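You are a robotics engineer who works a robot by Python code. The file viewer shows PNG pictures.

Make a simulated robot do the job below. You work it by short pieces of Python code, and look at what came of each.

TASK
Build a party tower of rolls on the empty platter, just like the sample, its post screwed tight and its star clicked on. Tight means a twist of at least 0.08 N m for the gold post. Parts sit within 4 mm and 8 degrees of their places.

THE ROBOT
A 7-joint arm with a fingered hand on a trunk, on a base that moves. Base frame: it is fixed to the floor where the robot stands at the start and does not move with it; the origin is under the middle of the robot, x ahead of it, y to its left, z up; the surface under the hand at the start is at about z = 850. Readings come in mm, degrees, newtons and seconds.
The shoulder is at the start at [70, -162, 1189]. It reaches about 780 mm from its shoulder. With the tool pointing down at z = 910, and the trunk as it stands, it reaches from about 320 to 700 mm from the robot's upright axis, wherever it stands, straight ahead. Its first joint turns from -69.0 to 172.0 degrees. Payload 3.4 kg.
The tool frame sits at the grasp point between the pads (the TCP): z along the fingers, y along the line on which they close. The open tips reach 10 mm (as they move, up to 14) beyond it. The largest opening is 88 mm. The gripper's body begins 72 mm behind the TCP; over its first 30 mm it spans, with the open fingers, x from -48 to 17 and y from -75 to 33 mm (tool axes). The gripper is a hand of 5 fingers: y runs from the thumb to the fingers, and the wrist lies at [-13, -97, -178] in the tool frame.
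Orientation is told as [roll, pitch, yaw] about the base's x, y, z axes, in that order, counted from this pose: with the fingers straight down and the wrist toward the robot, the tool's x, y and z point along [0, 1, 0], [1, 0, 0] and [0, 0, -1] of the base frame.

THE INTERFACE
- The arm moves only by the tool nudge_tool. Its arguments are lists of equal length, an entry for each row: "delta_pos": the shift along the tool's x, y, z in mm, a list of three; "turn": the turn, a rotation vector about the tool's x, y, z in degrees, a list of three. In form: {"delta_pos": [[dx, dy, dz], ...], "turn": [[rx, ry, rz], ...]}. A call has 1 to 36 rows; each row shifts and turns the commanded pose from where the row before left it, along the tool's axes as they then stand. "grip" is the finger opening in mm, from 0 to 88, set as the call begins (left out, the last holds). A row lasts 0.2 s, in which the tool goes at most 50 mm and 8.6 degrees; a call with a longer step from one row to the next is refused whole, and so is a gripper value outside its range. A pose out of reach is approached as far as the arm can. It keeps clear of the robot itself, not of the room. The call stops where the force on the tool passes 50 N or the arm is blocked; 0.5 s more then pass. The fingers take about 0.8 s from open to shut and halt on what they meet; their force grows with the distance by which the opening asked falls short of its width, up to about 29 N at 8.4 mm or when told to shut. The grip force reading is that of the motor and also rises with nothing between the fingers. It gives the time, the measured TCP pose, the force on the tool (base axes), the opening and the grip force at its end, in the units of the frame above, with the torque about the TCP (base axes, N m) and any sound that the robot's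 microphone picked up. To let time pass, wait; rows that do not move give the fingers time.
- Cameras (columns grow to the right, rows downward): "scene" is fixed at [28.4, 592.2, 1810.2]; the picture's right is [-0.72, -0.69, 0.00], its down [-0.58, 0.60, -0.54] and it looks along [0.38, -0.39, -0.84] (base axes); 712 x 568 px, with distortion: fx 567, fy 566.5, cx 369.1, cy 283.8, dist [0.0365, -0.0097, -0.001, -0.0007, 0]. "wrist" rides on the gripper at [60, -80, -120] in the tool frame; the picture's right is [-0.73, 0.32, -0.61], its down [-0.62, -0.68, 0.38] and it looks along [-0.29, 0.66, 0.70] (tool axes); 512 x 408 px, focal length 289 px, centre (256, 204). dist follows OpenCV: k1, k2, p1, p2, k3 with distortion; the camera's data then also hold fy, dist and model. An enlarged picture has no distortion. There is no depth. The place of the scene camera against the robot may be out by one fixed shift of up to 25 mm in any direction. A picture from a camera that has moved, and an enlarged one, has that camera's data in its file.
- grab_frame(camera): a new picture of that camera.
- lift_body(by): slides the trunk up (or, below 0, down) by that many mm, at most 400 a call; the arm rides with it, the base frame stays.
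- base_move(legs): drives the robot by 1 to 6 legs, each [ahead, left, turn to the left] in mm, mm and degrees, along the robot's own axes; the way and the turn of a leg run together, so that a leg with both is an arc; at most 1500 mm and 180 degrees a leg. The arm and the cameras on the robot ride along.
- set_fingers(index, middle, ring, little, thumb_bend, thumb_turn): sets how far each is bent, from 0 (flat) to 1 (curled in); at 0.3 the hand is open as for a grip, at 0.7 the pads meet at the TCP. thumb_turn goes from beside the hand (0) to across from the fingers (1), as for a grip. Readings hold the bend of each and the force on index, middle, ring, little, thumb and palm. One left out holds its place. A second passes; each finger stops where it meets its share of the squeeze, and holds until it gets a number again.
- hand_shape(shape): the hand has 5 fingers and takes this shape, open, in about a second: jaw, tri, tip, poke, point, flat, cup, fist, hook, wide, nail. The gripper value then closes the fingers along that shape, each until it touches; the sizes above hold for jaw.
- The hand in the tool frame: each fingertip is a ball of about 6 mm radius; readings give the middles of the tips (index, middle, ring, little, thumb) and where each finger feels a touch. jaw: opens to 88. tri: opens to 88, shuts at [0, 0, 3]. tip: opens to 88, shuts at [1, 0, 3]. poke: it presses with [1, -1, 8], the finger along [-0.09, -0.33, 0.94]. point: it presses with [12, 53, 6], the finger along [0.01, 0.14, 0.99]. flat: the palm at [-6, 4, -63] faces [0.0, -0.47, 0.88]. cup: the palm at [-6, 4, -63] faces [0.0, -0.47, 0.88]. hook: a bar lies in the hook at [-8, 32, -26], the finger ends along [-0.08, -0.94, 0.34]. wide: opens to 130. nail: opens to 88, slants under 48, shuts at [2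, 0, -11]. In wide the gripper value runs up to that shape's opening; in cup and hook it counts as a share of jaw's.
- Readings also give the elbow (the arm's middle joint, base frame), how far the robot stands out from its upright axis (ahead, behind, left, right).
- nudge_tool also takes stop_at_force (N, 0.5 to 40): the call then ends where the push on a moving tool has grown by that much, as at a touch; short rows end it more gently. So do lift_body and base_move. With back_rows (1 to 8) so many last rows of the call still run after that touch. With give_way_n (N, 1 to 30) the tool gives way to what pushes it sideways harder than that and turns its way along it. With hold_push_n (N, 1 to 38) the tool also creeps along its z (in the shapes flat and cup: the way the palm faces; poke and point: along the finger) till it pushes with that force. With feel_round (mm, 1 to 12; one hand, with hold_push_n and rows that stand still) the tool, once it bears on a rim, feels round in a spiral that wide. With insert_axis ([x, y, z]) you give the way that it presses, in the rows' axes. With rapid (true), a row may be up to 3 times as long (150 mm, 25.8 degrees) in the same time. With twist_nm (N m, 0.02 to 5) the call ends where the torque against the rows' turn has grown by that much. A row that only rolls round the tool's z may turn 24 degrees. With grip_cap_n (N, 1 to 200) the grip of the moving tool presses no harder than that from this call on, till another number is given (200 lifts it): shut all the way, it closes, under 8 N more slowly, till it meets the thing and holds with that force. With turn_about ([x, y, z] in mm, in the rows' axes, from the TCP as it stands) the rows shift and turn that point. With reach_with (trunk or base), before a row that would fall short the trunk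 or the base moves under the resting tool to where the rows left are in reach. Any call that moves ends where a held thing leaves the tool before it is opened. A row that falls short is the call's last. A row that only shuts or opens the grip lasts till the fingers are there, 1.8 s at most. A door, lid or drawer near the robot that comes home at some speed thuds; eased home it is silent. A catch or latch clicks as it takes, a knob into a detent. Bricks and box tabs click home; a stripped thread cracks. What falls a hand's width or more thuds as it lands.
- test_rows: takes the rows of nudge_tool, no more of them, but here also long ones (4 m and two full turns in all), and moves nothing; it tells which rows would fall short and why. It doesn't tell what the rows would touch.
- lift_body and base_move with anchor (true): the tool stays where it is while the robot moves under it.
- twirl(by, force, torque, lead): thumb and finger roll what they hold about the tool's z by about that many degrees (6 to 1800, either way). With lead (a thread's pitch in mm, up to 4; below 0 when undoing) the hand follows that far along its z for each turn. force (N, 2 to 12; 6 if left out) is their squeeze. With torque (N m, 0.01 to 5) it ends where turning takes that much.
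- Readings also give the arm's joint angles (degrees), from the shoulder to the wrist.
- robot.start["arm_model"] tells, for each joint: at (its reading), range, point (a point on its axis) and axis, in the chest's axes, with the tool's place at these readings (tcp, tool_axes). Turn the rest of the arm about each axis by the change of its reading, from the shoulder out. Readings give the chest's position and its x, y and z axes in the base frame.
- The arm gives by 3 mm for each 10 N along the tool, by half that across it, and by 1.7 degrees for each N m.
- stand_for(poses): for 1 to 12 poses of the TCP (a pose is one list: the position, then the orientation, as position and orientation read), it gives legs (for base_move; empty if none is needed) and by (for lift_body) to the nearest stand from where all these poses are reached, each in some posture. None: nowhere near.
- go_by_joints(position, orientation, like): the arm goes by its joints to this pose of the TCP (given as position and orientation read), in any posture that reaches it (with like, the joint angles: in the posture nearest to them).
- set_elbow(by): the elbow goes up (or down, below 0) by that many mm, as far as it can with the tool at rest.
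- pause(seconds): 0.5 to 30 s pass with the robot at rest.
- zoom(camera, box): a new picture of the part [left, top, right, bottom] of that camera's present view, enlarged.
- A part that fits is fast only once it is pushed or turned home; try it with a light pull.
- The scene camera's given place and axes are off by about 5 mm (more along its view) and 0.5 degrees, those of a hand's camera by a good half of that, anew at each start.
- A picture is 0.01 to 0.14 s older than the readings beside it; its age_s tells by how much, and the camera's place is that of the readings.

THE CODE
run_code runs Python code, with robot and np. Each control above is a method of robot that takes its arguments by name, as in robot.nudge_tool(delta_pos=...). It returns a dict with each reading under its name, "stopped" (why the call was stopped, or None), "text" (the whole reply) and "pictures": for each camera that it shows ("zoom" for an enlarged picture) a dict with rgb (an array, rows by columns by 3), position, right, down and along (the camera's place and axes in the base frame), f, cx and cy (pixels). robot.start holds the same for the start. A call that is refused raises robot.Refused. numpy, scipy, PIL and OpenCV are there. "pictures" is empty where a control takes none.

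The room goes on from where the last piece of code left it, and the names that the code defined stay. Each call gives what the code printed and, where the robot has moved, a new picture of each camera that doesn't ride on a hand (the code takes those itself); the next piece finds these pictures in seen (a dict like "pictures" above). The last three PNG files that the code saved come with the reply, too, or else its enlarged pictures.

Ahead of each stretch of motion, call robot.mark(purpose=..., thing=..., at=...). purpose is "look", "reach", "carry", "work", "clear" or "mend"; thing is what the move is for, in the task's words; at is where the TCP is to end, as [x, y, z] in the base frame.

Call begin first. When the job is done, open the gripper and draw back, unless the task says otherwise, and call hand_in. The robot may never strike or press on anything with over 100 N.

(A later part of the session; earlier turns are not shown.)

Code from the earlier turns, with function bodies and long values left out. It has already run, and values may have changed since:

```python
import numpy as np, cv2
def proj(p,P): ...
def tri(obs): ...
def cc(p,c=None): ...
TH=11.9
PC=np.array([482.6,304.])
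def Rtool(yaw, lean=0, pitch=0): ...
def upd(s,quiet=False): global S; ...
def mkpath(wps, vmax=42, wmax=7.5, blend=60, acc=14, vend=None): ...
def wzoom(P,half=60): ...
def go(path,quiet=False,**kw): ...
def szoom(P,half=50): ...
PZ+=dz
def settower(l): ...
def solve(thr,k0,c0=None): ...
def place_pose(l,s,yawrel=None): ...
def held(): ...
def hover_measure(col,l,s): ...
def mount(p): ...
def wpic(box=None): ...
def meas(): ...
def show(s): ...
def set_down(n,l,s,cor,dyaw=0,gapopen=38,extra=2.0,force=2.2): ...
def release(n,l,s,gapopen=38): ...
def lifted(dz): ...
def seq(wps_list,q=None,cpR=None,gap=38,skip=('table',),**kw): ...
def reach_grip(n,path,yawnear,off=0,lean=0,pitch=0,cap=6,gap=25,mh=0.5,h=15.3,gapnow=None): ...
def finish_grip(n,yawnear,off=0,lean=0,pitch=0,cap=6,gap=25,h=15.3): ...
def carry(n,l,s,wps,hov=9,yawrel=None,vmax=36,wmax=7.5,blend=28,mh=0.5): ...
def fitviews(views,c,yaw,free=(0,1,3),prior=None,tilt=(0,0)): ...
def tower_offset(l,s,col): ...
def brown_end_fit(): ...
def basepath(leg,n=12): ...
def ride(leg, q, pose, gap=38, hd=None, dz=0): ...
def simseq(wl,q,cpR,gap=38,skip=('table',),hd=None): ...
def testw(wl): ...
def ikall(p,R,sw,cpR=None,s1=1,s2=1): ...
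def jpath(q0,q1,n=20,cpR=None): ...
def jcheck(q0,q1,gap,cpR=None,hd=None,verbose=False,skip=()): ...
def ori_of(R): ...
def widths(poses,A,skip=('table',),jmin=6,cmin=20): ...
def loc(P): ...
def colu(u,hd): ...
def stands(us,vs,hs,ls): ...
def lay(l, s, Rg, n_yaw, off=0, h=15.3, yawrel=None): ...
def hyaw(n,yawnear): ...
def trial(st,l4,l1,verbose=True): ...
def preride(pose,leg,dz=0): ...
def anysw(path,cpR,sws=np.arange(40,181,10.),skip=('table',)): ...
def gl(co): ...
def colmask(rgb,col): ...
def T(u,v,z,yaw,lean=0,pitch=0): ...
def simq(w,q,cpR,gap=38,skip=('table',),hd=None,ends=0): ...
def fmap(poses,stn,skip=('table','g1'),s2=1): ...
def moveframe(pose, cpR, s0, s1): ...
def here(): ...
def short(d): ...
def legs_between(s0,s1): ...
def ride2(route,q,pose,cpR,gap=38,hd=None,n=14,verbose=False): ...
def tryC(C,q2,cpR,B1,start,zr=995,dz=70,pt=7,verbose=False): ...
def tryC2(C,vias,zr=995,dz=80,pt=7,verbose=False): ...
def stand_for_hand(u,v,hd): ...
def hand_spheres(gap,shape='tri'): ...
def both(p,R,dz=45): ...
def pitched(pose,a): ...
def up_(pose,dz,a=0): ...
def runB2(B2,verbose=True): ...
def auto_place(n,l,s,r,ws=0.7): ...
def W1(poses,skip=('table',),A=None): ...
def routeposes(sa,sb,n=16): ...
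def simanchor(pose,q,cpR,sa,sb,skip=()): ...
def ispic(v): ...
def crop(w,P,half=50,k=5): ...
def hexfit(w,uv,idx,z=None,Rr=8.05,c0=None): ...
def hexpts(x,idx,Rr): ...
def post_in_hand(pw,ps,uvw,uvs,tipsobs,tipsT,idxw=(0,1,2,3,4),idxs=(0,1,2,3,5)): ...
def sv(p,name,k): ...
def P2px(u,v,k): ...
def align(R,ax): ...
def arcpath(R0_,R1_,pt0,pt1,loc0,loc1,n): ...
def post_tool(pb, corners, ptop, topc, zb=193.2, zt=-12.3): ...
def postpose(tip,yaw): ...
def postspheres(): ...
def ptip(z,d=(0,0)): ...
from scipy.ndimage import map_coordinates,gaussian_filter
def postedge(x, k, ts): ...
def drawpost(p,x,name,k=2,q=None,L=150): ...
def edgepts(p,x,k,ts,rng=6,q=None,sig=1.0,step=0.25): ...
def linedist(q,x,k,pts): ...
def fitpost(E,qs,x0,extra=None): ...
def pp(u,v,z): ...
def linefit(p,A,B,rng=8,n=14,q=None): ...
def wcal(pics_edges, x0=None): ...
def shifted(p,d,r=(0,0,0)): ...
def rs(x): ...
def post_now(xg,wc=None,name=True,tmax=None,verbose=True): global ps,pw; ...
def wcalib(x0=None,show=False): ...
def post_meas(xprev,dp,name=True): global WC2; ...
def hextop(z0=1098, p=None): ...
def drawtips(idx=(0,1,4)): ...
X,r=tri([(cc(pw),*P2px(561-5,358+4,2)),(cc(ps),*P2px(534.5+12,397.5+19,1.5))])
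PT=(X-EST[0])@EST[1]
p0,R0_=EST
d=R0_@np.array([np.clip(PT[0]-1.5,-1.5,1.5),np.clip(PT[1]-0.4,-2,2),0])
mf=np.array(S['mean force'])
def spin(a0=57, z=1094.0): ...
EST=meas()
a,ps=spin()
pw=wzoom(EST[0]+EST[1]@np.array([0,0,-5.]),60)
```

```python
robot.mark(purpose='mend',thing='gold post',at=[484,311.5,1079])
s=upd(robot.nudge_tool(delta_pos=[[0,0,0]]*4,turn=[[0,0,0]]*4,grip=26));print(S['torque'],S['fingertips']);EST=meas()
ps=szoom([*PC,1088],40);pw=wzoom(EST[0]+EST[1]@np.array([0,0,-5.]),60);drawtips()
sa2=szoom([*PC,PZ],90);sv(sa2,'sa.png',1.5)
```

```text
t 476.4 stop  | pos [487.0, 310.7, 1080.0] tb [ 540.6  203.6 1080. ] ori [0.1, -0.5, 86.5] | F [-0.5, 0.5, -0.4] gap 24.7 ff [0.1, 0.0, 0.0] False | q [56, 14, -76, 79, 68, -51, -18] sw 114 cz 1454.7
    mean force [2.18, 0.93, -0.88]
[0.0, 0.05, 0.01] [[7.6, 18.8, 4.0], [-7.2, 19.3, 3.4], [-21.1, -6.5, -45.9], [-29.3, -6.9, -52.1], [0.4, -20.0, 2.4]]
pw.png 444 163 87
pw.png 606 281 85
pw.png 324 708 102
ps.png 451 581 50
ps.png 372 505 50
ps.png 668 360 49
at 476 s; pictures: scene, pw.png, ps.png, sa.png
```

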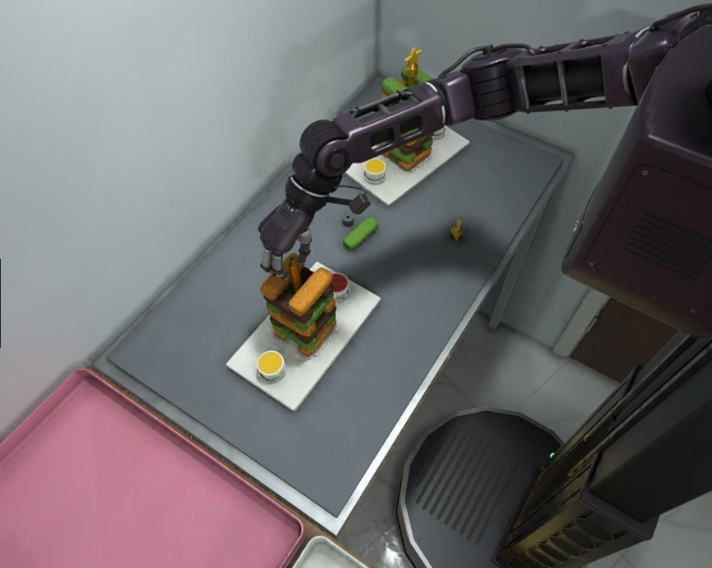

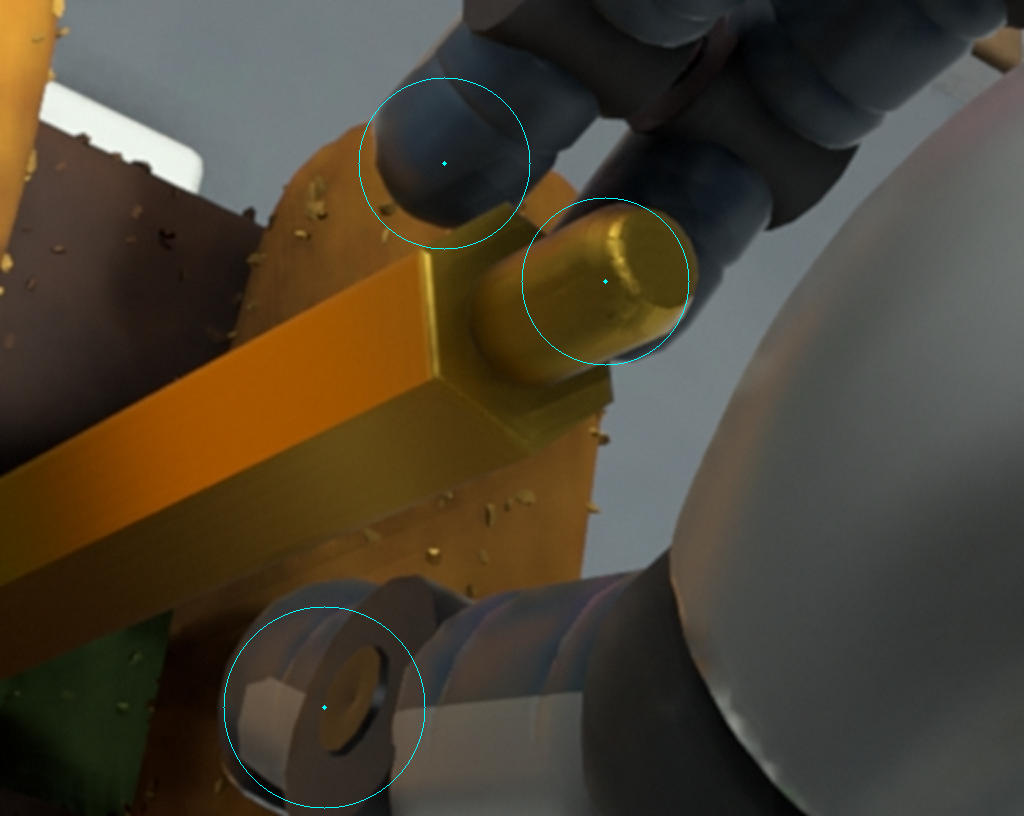

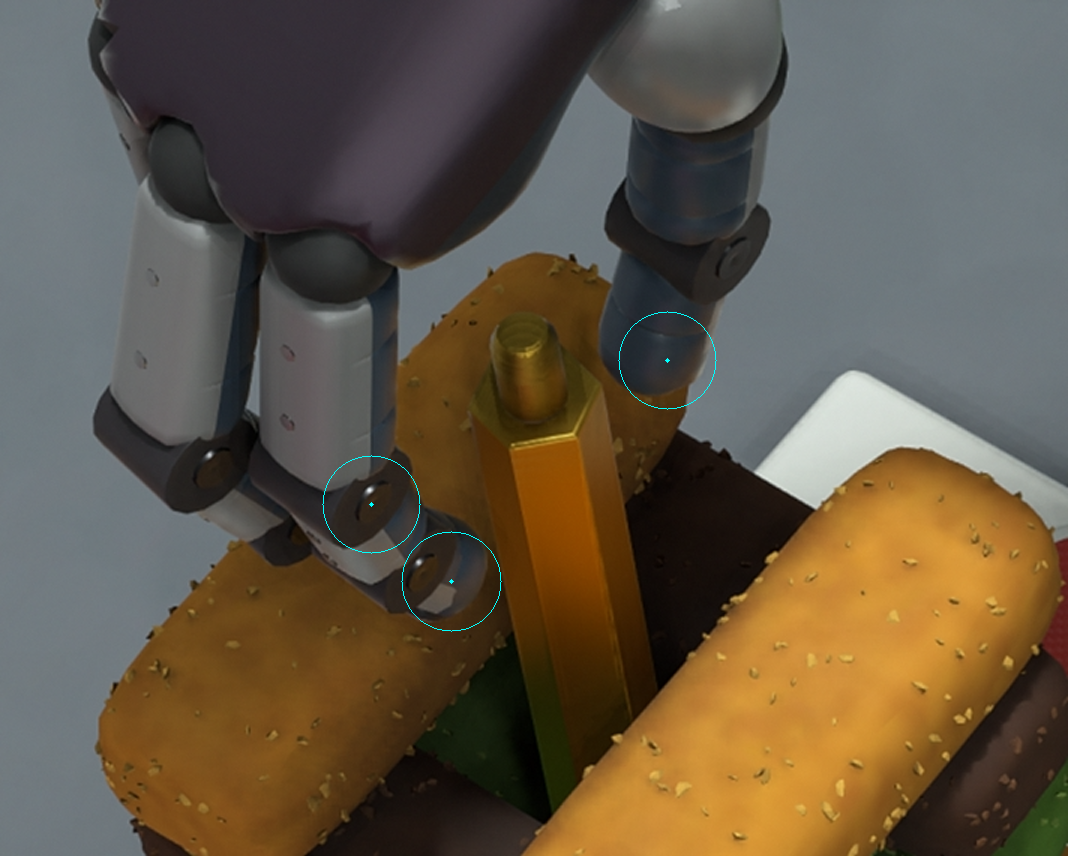

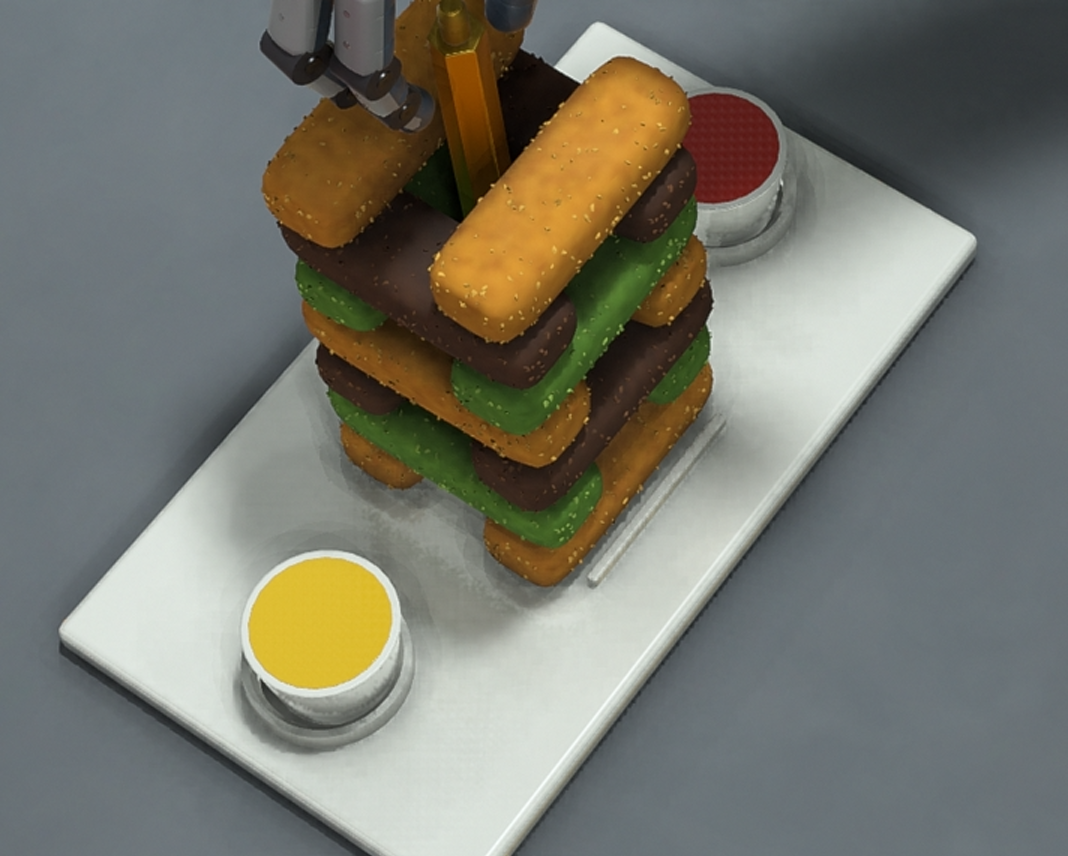

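```python
X,r=tri([(cc(pw),*P2px(519-5,325+4,2)),(cc(ps),*P2px(536.5+14,399+18,1.5))]);PT=(X-EST[0])@EST[1];print(X,r,'tool',PT)
p0,R0_=EST;Rt=Rtool(TH+80);pk=p0+R0_@np.array([PT[0],PT[1],0]);pg=pk-Rt@np.array([2.0,0.4,0]);print(pg)
robot.mark(purpose='work',thing='gold post',at=pg.round(1).tolist())
s=go(mkpath([EST,(pg,Rt)],acc=8))
s=go([(pg,Rt)]*7,grip=0,grip_cap_n=10);print(S['torque'],S['fingertips'])
ps=szoom([*PC,1088],40);pw=wzoom(EST[0]+EST[1]@np.array([0,0,-5.]),60);drawtips();pref=ps
```

```text
[ 480.9  311.5 1091.1] [0.32, 0.32] tool [  5.4   0.4 -10.7]
[ 482.9  311.2 1080.4]
t 477.4 stop  | pos [480.3, 310.0, 1079.4] tb [ 533.9  204.3 1079.4] ori [-0.2, 0.3, 92.5] | F [-0.3, 0.6, 0.4] gap 24.7 ff [0.0, 0.0, 0.0] False | q [56, 13, -76, 77, 72, -53, -26] sw 114 cz 1454.7
   err [-2.3 -0.8 -0.5] [-0.31, -0.17, 0.59]
t 479.3 stop  | pos [481.3, 310.1, 1079.3] tb [ 534.9  204.2 1079.3] ori [-0.1, 0.2, 92.0] | F [-1.6, -1.3, -0.7] gap 5.6 ff [3.2, 4.3, 7.0] False | q [56, 13, -76, 77, 72, -53, -26] sw 114 cz 1454.7
    mean force [-0.33, -0.55, 0.01]
    touch [[6.1, 4.3, 4.4], [-5.0, 7.3, 3.1], None, None, [-0.2, -6.2, 3.5]]
   err [-2.1 -1.6 -1.2] [-0.27, -0.03, 0.08]
[-0.04, 0.0, 0.0] [[8.0, 5.9, 3.4], [-6.8, 9.9, 3.5], [-21.1, -6.0, -51.9], [-30.3, -7.1, -56.8], [0.8, -10.1, 3.6]]
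pw.png 377 301 92
pw.png 559 383 88
pw.png 369 568 97
ps.png 571 541 50
ps.png 462 493 50
ps.png 626 427 50
at 479 s; pictures: scene, pw.png, ps.png
```

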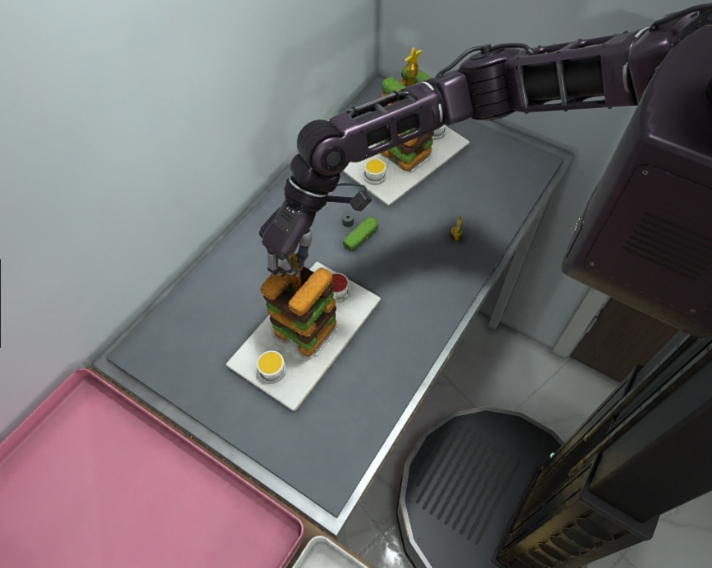

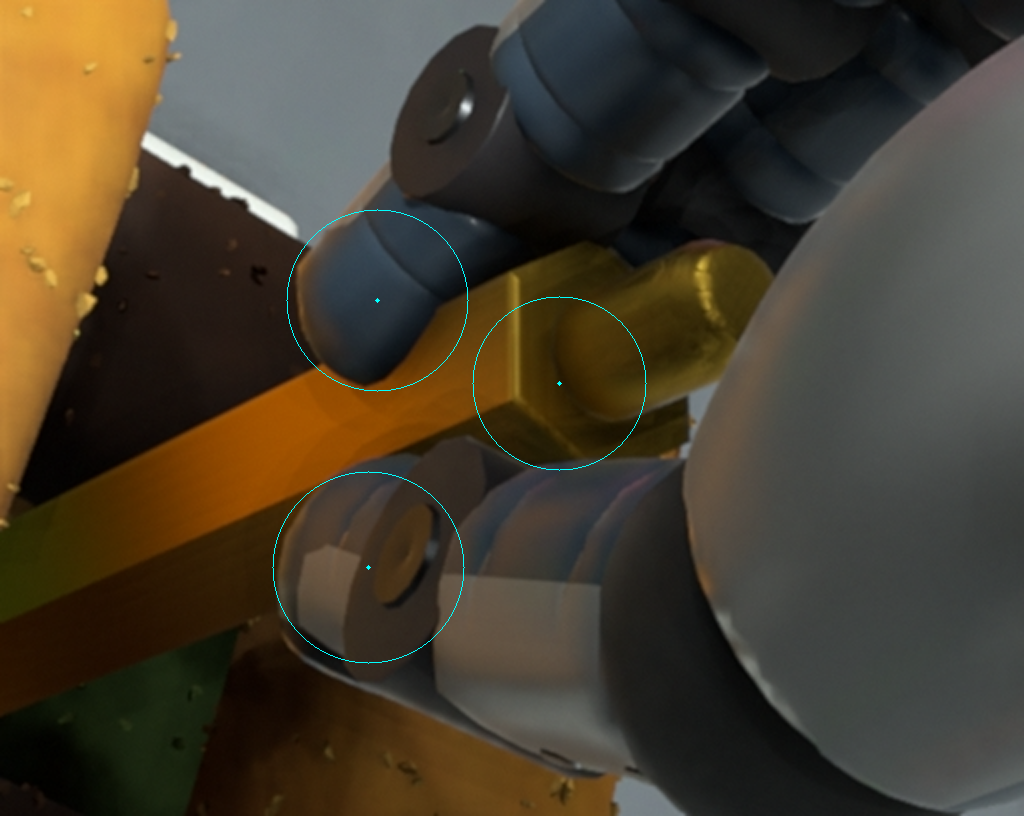

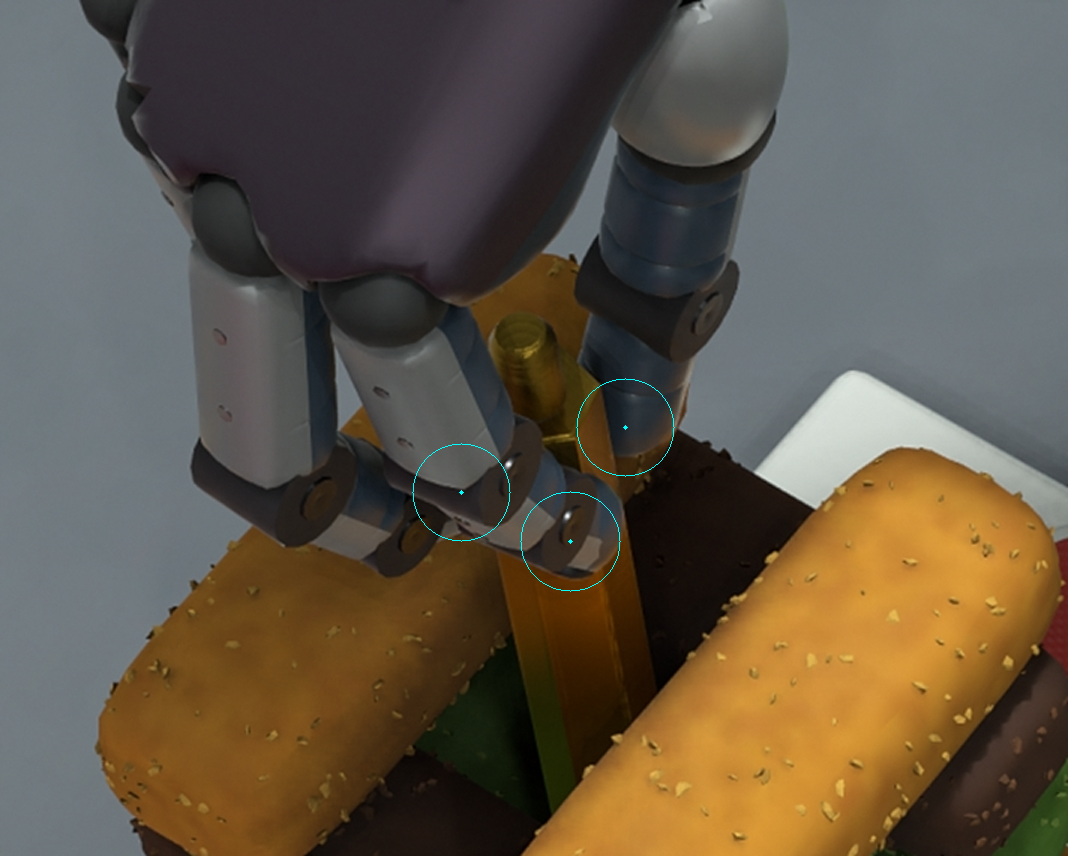

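```python
def fs(tag=''):
    print(tag,'F',S['contact_force'],S.get('mean force'),'T',S['torque'],'ff',S['finger forces'],'bend',S['bend'],'\n    tips',S['fingertips'][0],S['fingertips'][1],S['fingertips'][4],'touch',S.get('touch'),'pos',S['position'],S['stopped'] or '',S.get('sound',''))
print(S['bend'])
upd(robot.set_fingers(index=0.52,middle=0.60,thumb_bend=0.61),True);fs('open')
p0,R0_=EST;d=R0_@np.array([2.3,0.3,0])
s=go([(p0+d*.6,R0_),(p0+d,R0_)],grip_cap_n=200,quiet=True);fs('shift')
ps=szoom([*PC,1088],40);pw=wzoom(EST[0]+EST[1]@np.array([0,0,-5.]),60);drawtips()
```

```text
[0.7, 0.66, 0.99, 1.0, 0.67, 1.0]
open F [0.9, 0.3, -0.4] [-0.71, -0.41, -0.04] T [0.0, 0.0, -0.02] ff [0.0, 0.0, 0.1, 0.0, 0.1, 0.0] bend [0.62, 0.6, 1.0, 1.0, 0.61, 1.0] 
    tips [7.5, 15.3, 2.3] [-8.0, 17.0, 2.7] [-1.2, -17.4, 2.9] touch None pos [480.7, 311.3, 1080.2]  
shift F [-0.8, 0.4, 0.3] None T [0.01, 0.03, 0.02] ff [0.1, 0.0, 0.1, 0.0, 0.1, 0.1] bend [0.52, 0.6, 1.0, 1.0, 0.61, 1.0] 
    tips [4.8, 26.4, 2.8] [-9.0, 16.3, 3.3] [-1.2, -17.4, 2.9] touch None pos [479.0, 311.0, 1080.3]  
pw.png 520 103 84
pw.png 612 328 86
pw.png 356 685 100
ps.png 439 642 51
ps.png 422 527 50
ps.png 670 390 49
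at 482 s; pictures: scene, pw.png, ps.png
```

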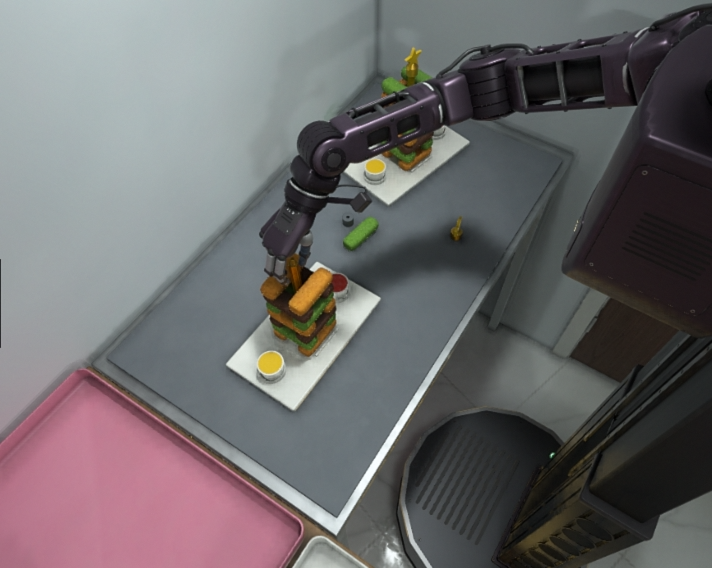

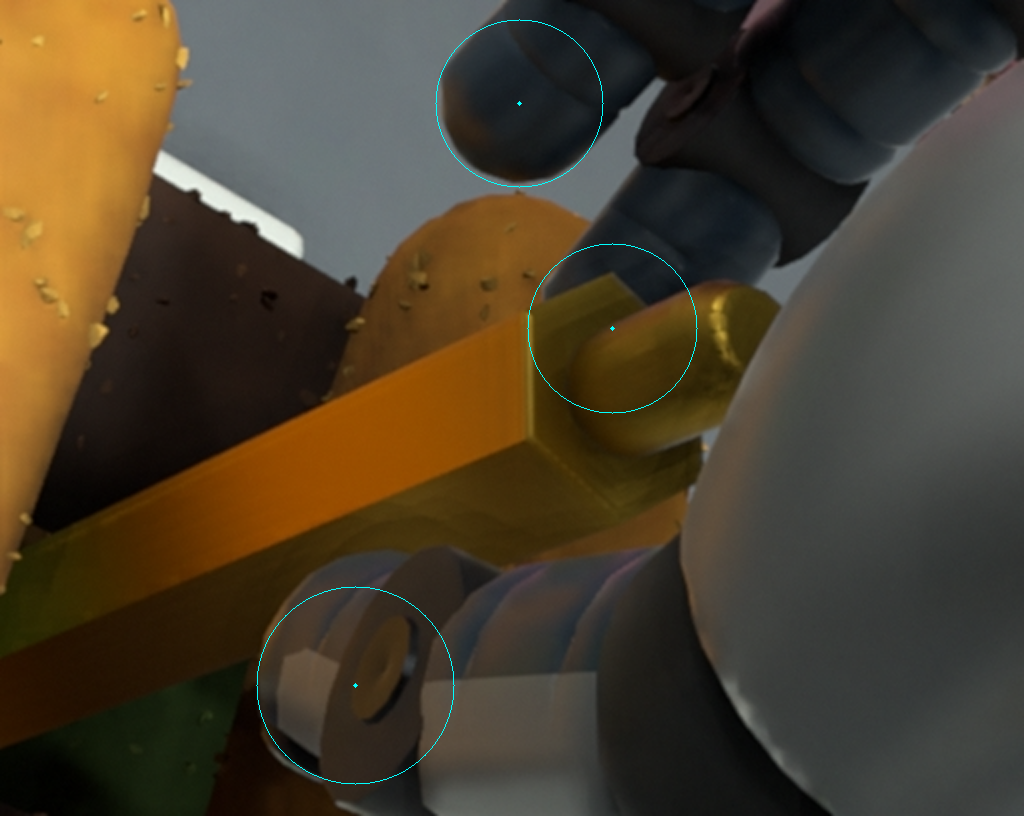

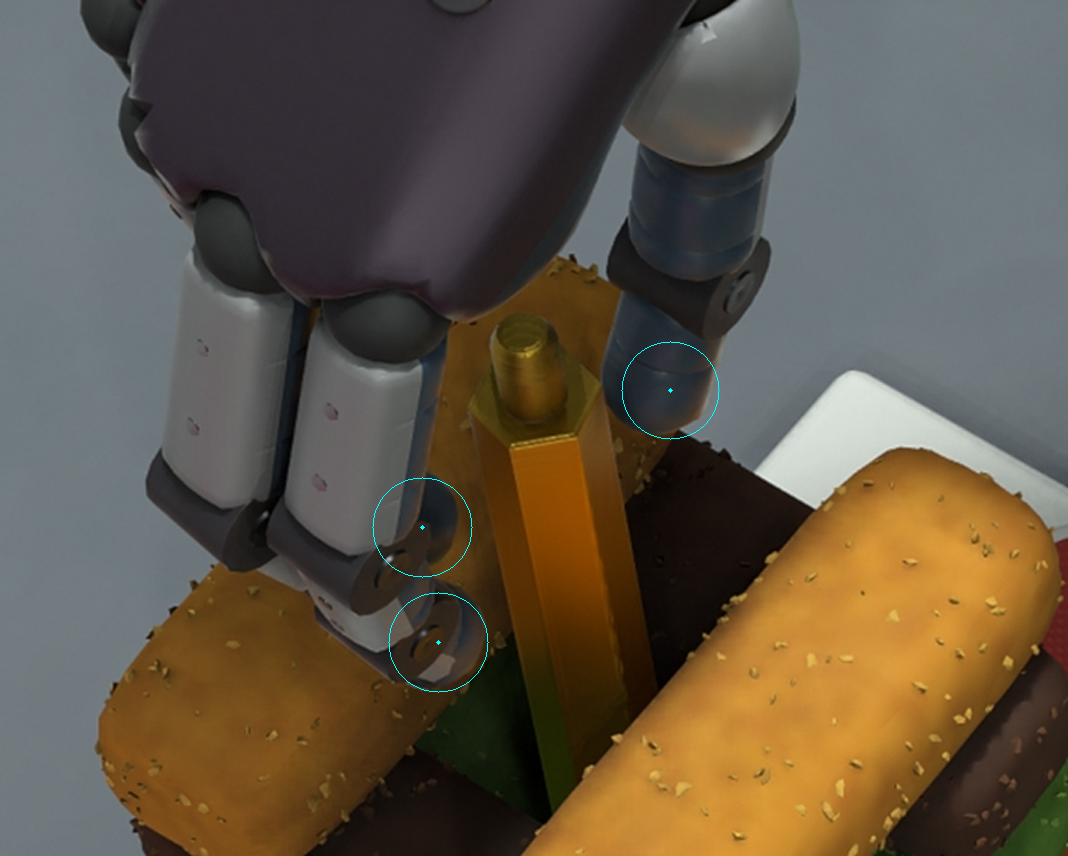

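```python
X,r=tri([(cc(pw),*P2px(615-3,388+4,2)),(cc(ps),*P2px(536.5+11,399+8,1.5))]);PT=(X-EST[0])@EST[1];print(X,r,'tool',PT)
bm,bt=0.65,0.665
upd(robot.set_fingers(middle=bm,thumb_bend=bt),True);fs('touch')
```

```text
[ 481.4  311.2 1092.3] [0.18, 0.18] tool [ -1.8   0.3 -12.2]
touch F [0.0, -1.8, -0.2] [0.33, -1.28, 0.1] T [-0.01, 0.0, -0.01] ff [0.0, 0.4, 0.0, 0.0, 3.1, 0.0] bend [0.52, 0.65, 1.0, 1.0, 0.64, 1.0] 
    tips [4.8, 26.4, 2.8] [-9.9, 11.7, 3.1] [0.2, -10.3, 1.8] touch [None, [-7.0, 7.1, 3.3], None, None, [-1.3, -5.9, 2.4]] pos [480.3, 309.4, 1079.2]
at 483 s; pictures: scene
```

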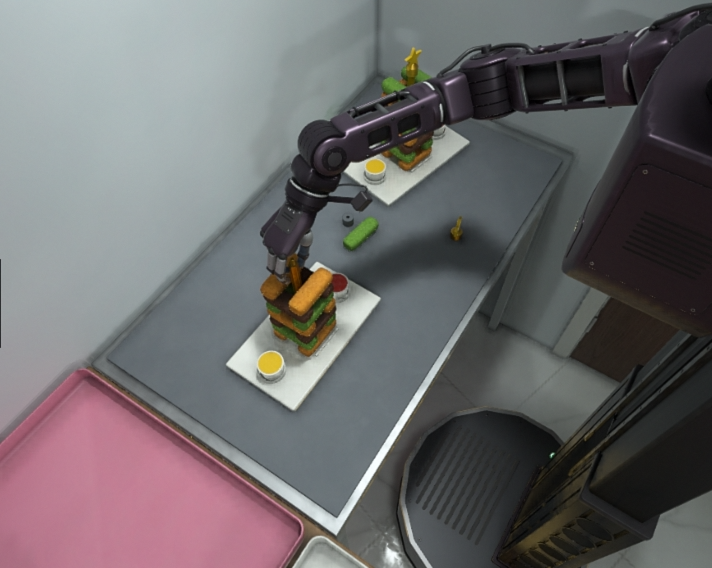

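```python
p0,R0_=EST;d=R0_@np.array([1.2,0,0])
s=go([(p0+d,R0_)]*2,quiet=True);fs('shift')
for i in range(2):
    bm+=0.015;bt+=0.003 if i else 0
    upd(robot.set_fingers(middle=round(bm,3),thumb_bend=round(bt,3)),True);fs(f'{bm:.3f} {bt:.3f}')
    if np.linalg.norm(S['contact_force'][:2])>3: break
ps=szoom([*PC,1088],40);pw=wzoom(EST[0]+EST[1]@np.array([0,0,-5.]),60);drawtips()
```

```text
shift F [1.1, -2.3, 0.2] None T [-0.02, 0.01, 0.0] ff [0.0, 2.1, 0.0, 0.0, 3.6, 0.0] bend [0.52, 0.65, 1.0, 1.0, 0.69, 1.0] 
    tips [4.8, 26.4, 2.8] [-8.1, 12.5, 2.1] [0.6, -9.7, 3.4] touch [None, [-6.3, 9.2, 1.8], None, None, [-2.5, -6.6, 2.3]] pos [478.0, 310.9, 1079.5]  
0.665 0.665 F [0.1, -0.7, 1.0] [0.52, 0.31, 0.15] T [-0.01, 0.0, 0.01] ff [0.1, 0.0, 0.1, 0.0, 0.0, 0.1] bend [0.52, 0.62, 1.0, 1.0, 0.65, 1.0] 
    tips [4.8, 26.4, 2.8] [-6.7, 16.0, 2.2] [1.6, -12.7, 3.4] touch None pos [478.2, 311.3, 1078.2]  
0.680 0.668 F [0.8, 2.0, -0.2] [0.2, 0.94, 0.37] T [0.01, 0.02, 0.0] ff [0.0, 5.9, 0.0, 0.0, 4.7, 0.0] bend [0.52, 0.68, 1.0, 1.0, 0.62, 1.0] 
    tips [4.8, 26.4, 2.8] [-8.9, 9.1, 2.7] [1.5, -11.4, 1.6] touch [None, [-6.5, 5.7, 3.4], None, None, [-1.9, -8.0, 1.9]] pos [479.1, 312.0, 1078.1]  
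pw.png 520 103 84
pw.png 585 407 88
pw.png 371 572 98
ps.png 450 649 51
ps.png 477 495 50
ps.png 659 434 50
at 486 s; pictures: scene, pw.png, ps.png
```

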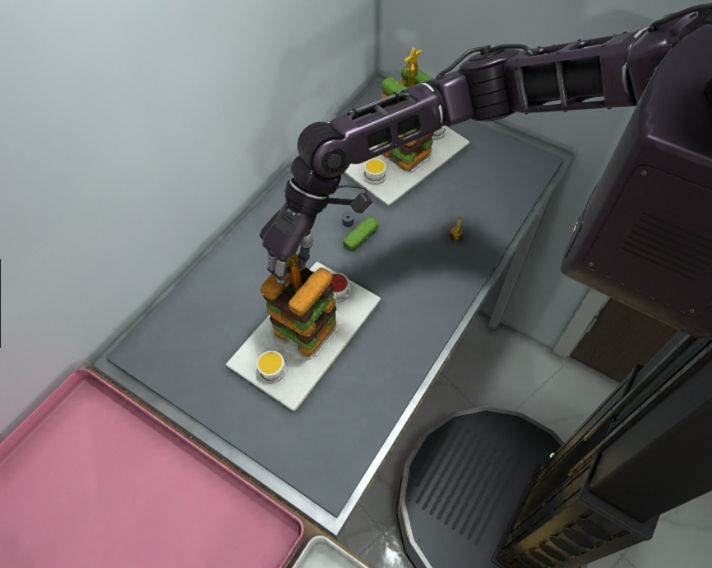

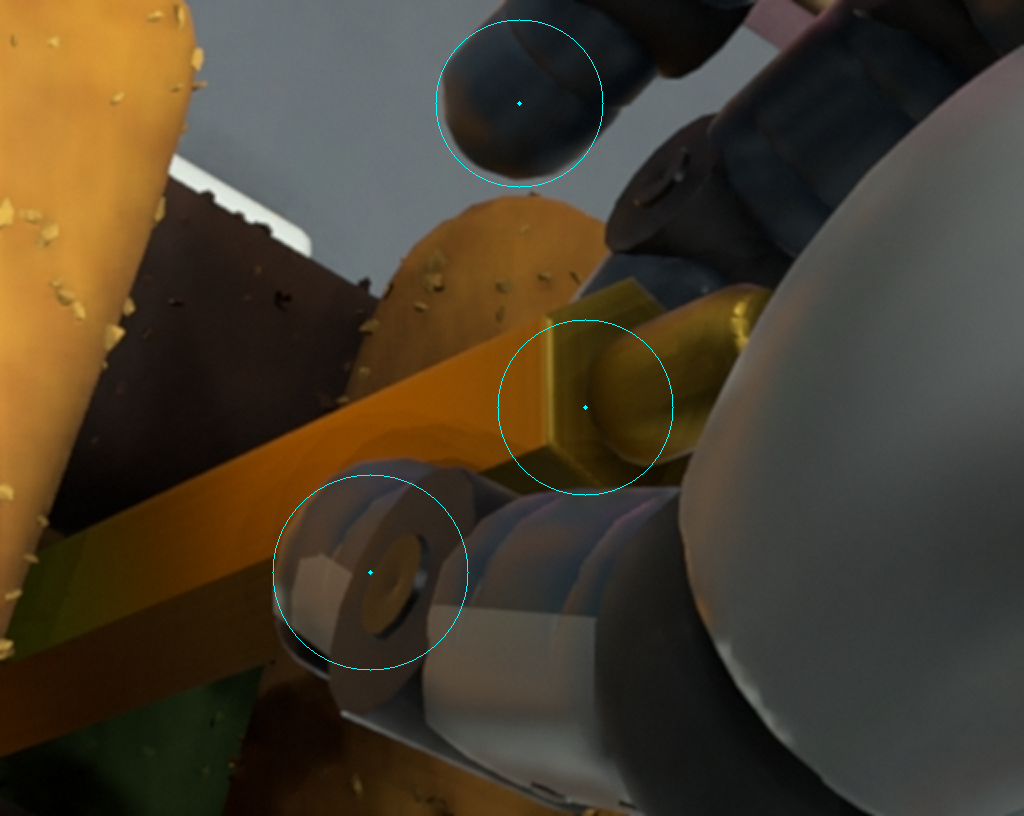

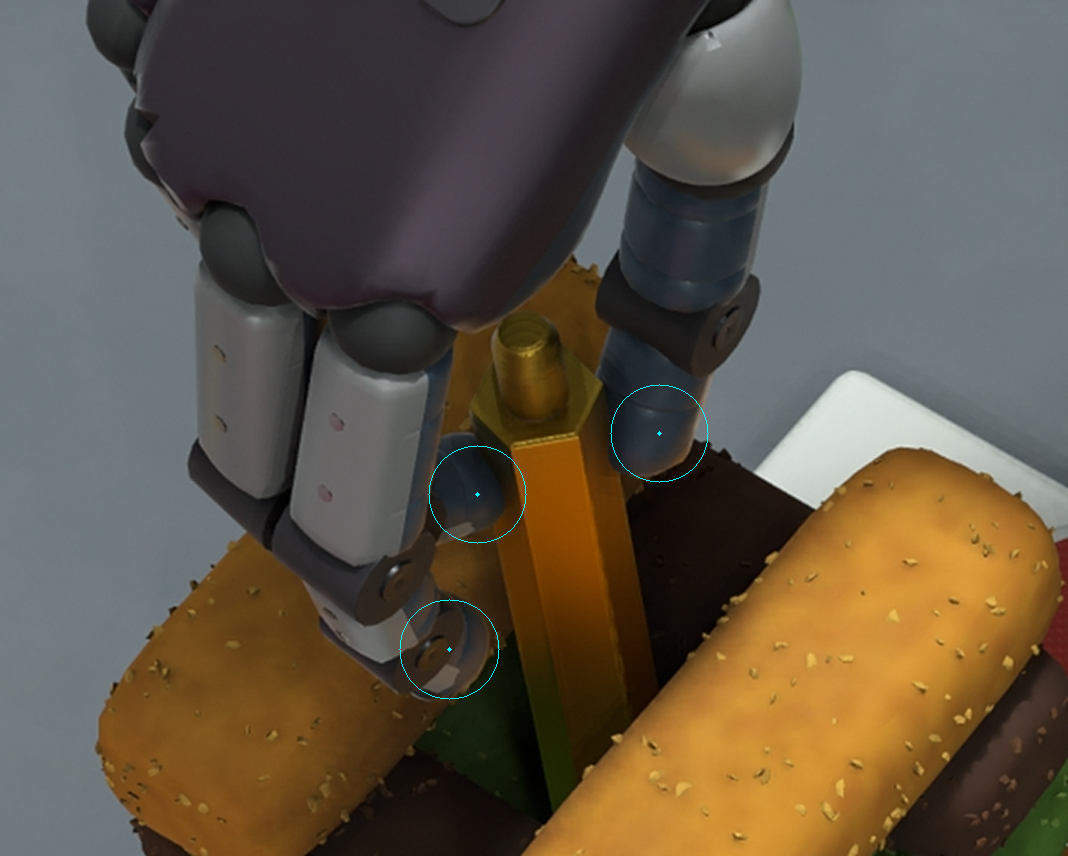

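```python
def tq(n=3):
    T_=[S['torque']];F_=[]
    for i in range(n): upd(robot.pause(seconds=0.5),True);T_.append(S['torque']);F_.append(S['contact_force'])
    print('   Tz',[t[2] for t in T_],'mean T',np.mean(T_,0).round(3).tolist(),'F',np.mean(F_,0).round(1).tolist());return np.mean(T_,0)[2]
bm,bt=0.705,0.70
upd(robot.set_fingers(middle=bm,thumb_bend=bt),True);fs(f'{bm:.3f} {bt:.3f}')
if np.linalg.norm(S['contact_force'][:2])<4: tq(2);fs()
ps=szoom([*PC,1088],40);pw=wzoom(EST[0]+EST[1]@np.array([0,0,-5.]),60);drawtips()
```

```text
0.705 0.700 F [0.5, 2.0, 3.7] [-0.05, 1.22, 1.98] T [-0.03, -0.02, -0.07] ff [0.1, 6.6, 0.0, 0.1, 5.5, 0.1] bend [0.52, 0.65, 1.0, 1.0, 0.71, 1.0] 
    tips [4.8, 26.4, 2.8] [-9.3, 8.7, 6.7] [1.1, -12.4, 5.6] touch [None, [-7.5, 5.1, 5.7], None, None, [-2.1, -7.8, 5.2]] pos [478.0, 312.7, 1080.9]  
   Tz [-0.07, 0.0, 0.01] mean T [-0.003, -0.033, -0.02] F [0.2, 1.2, 3.2]
 F [0.0, 0.5, 3.4] [0.12, 1.58, 3.35] T [0.0, -0.04, 0.01] ff [0.0, 6.6, 0.0, 0.0, 5.4, 0.0] bend [0.52, 0.65, 1.0, 1.0, 0.71, 1.0] 
    tips [4.8, 26.4, 2.8] [-9.3, 8.7, 6.7] [1.1, -12.4, 5.6] touch [None, [-8.0, 4.5, 6.1], None, None, [-2.1, -7.9, 4.9]] pos [478.0, 312.7, 1080.9]  
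pw.png 520 103 84
pw.png 551 430 87
pw.png 333 603 97
ps.png 450 649 51
ps.png 481 509 50
ps.png 667 445 50
at 488 s; pictures: scene, pw.png, ps.png
```

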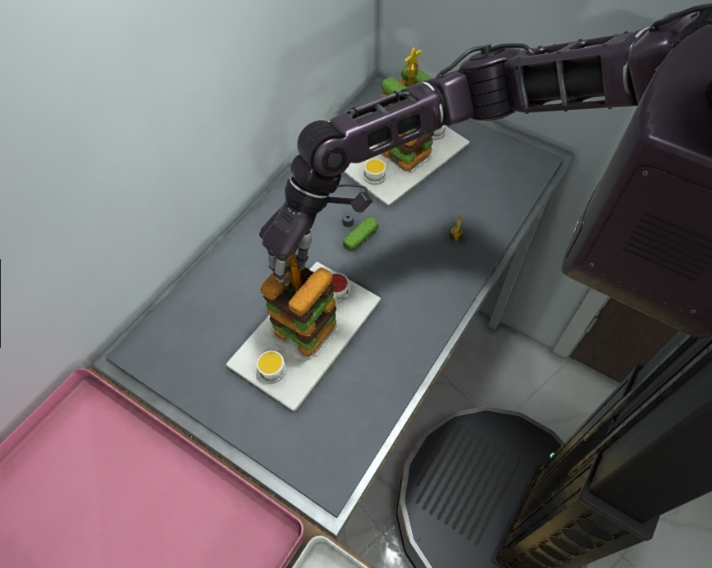

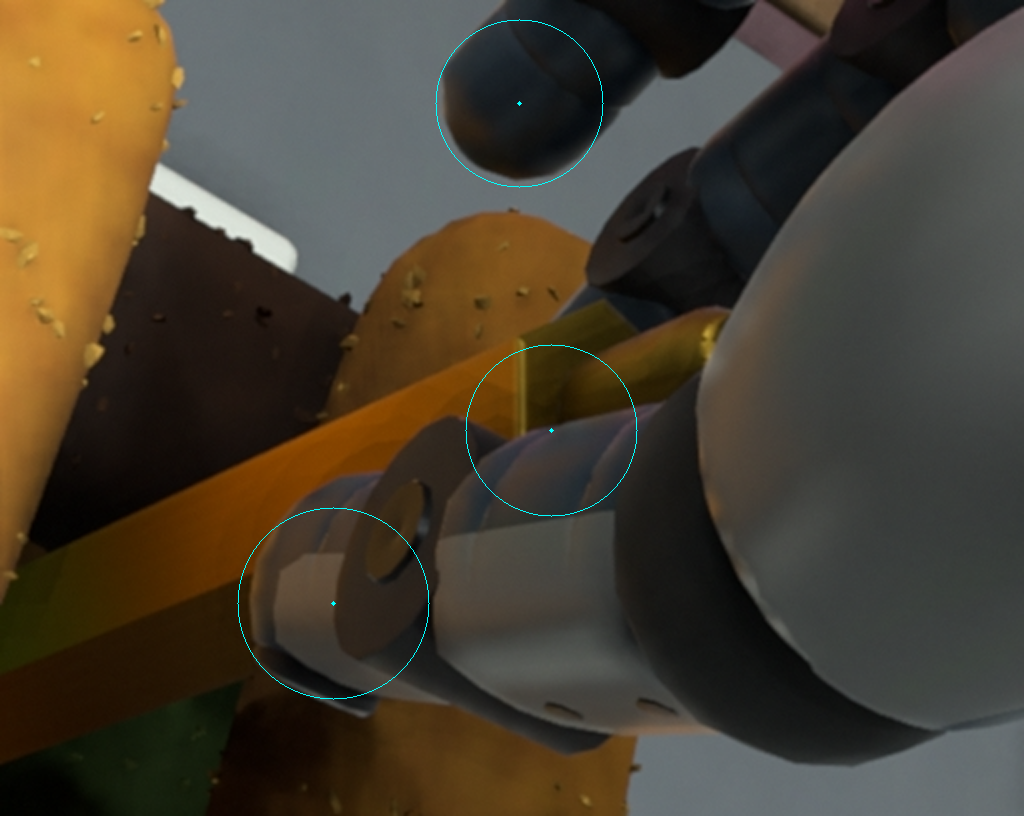

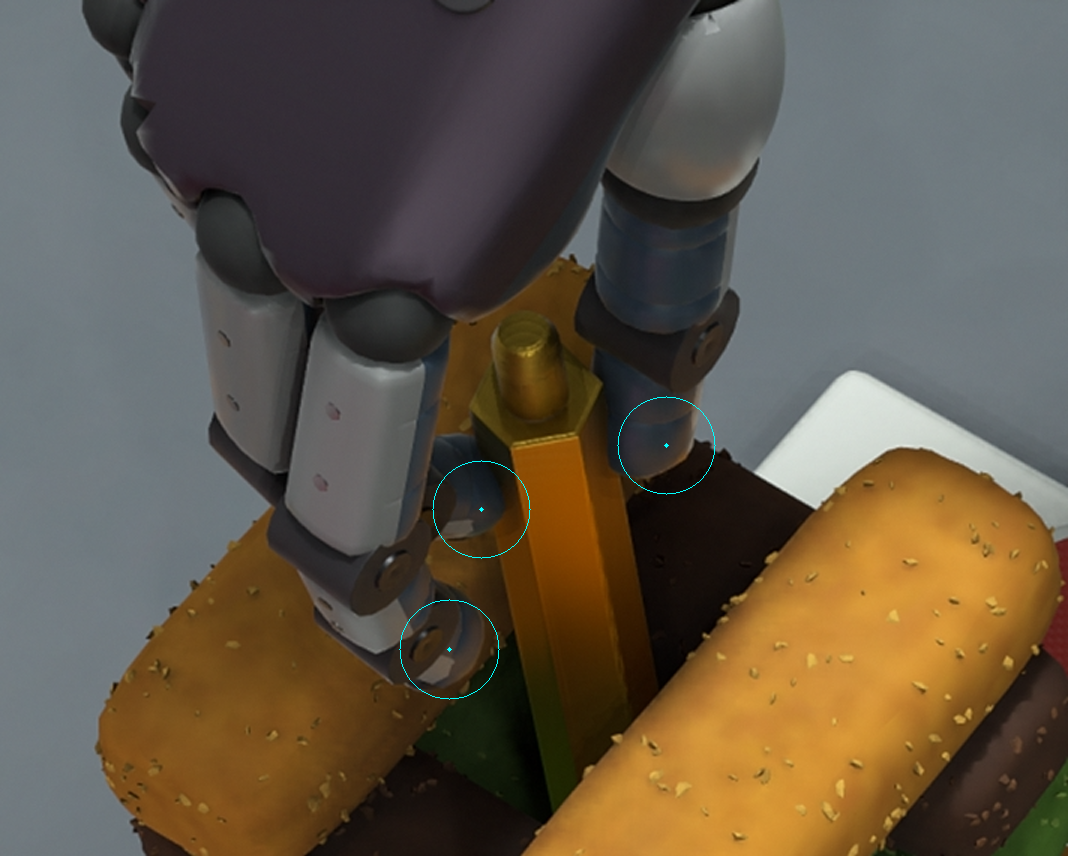

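```python
EST=meas()
n=8
s=upd(robot.nudge_tool(delta_pos=[[0,0.1,-0.2]]*n,turn=[[0,0,2.5]]*n,turn_about=[-4.7,-1.5,0],stop_at_force=4),True);EST=meas();fs('turn')
if np.linalg.norm(S['contact_force'][:2])<4: tq(4);fs()
ps=szoom([*PC,1088],40);pw=wzoom(EST[0]+EST[1]@np.array([0,0,-5.]),60);drawtips()
```

```text
turn F [-0.7, 2.2, 0.7] None T [-0.01, 0.0, 0.07] ff [0.1, 6.7, 0.0, 0.1, 4.9, 0.0] bend [0.52, 0.64, 1.0, 1.0, 0.7, 1.0] 
    tips [4.8, 26.4, 2.8] [-8.5, 7.6, 7.0] [-2.7, -11.8, 3.3] touch [None, [-8.1, 5.4, 5.7], None, None, [-3.0, -8.3, 3.5]] pos [478.9, 315.1, 1080.7]  
   Tz [0.07, 0.06, 0.02, 0.06, 0.04] mean T [0.02, -0.026, 0.05] F [0.5, 2.0, 1.4]
 F [0.7, 1.4, 1.6] [0.74, 1.97, 1.49] T [0.06, -0.03, 0.04] ff [0.1, 6.8, 0.0, 0.1, 4.8, 0.0] bend [0.52, 0.64, 1.0, 1.0, 0.7, 1.0] 
    tips [4.8, 26.4, 2.8] [-8.5, 7.6, 7.0] [-2.7, -11.8, 3.3] touch [None, [-8.2, 5.1, 6.7], None, None, [-3.3, -8.0, 4.2]] pos [478.9, 315.1, 1080.7]  
pw.png 520 103 84
pw.png 535 437 87
pw.png 404 621 97
ps.png 369 618 51
ps.png 475 495 50
ps.png 638 450 50
at 492 s; pictures: scene, pw.png, ps.png
```

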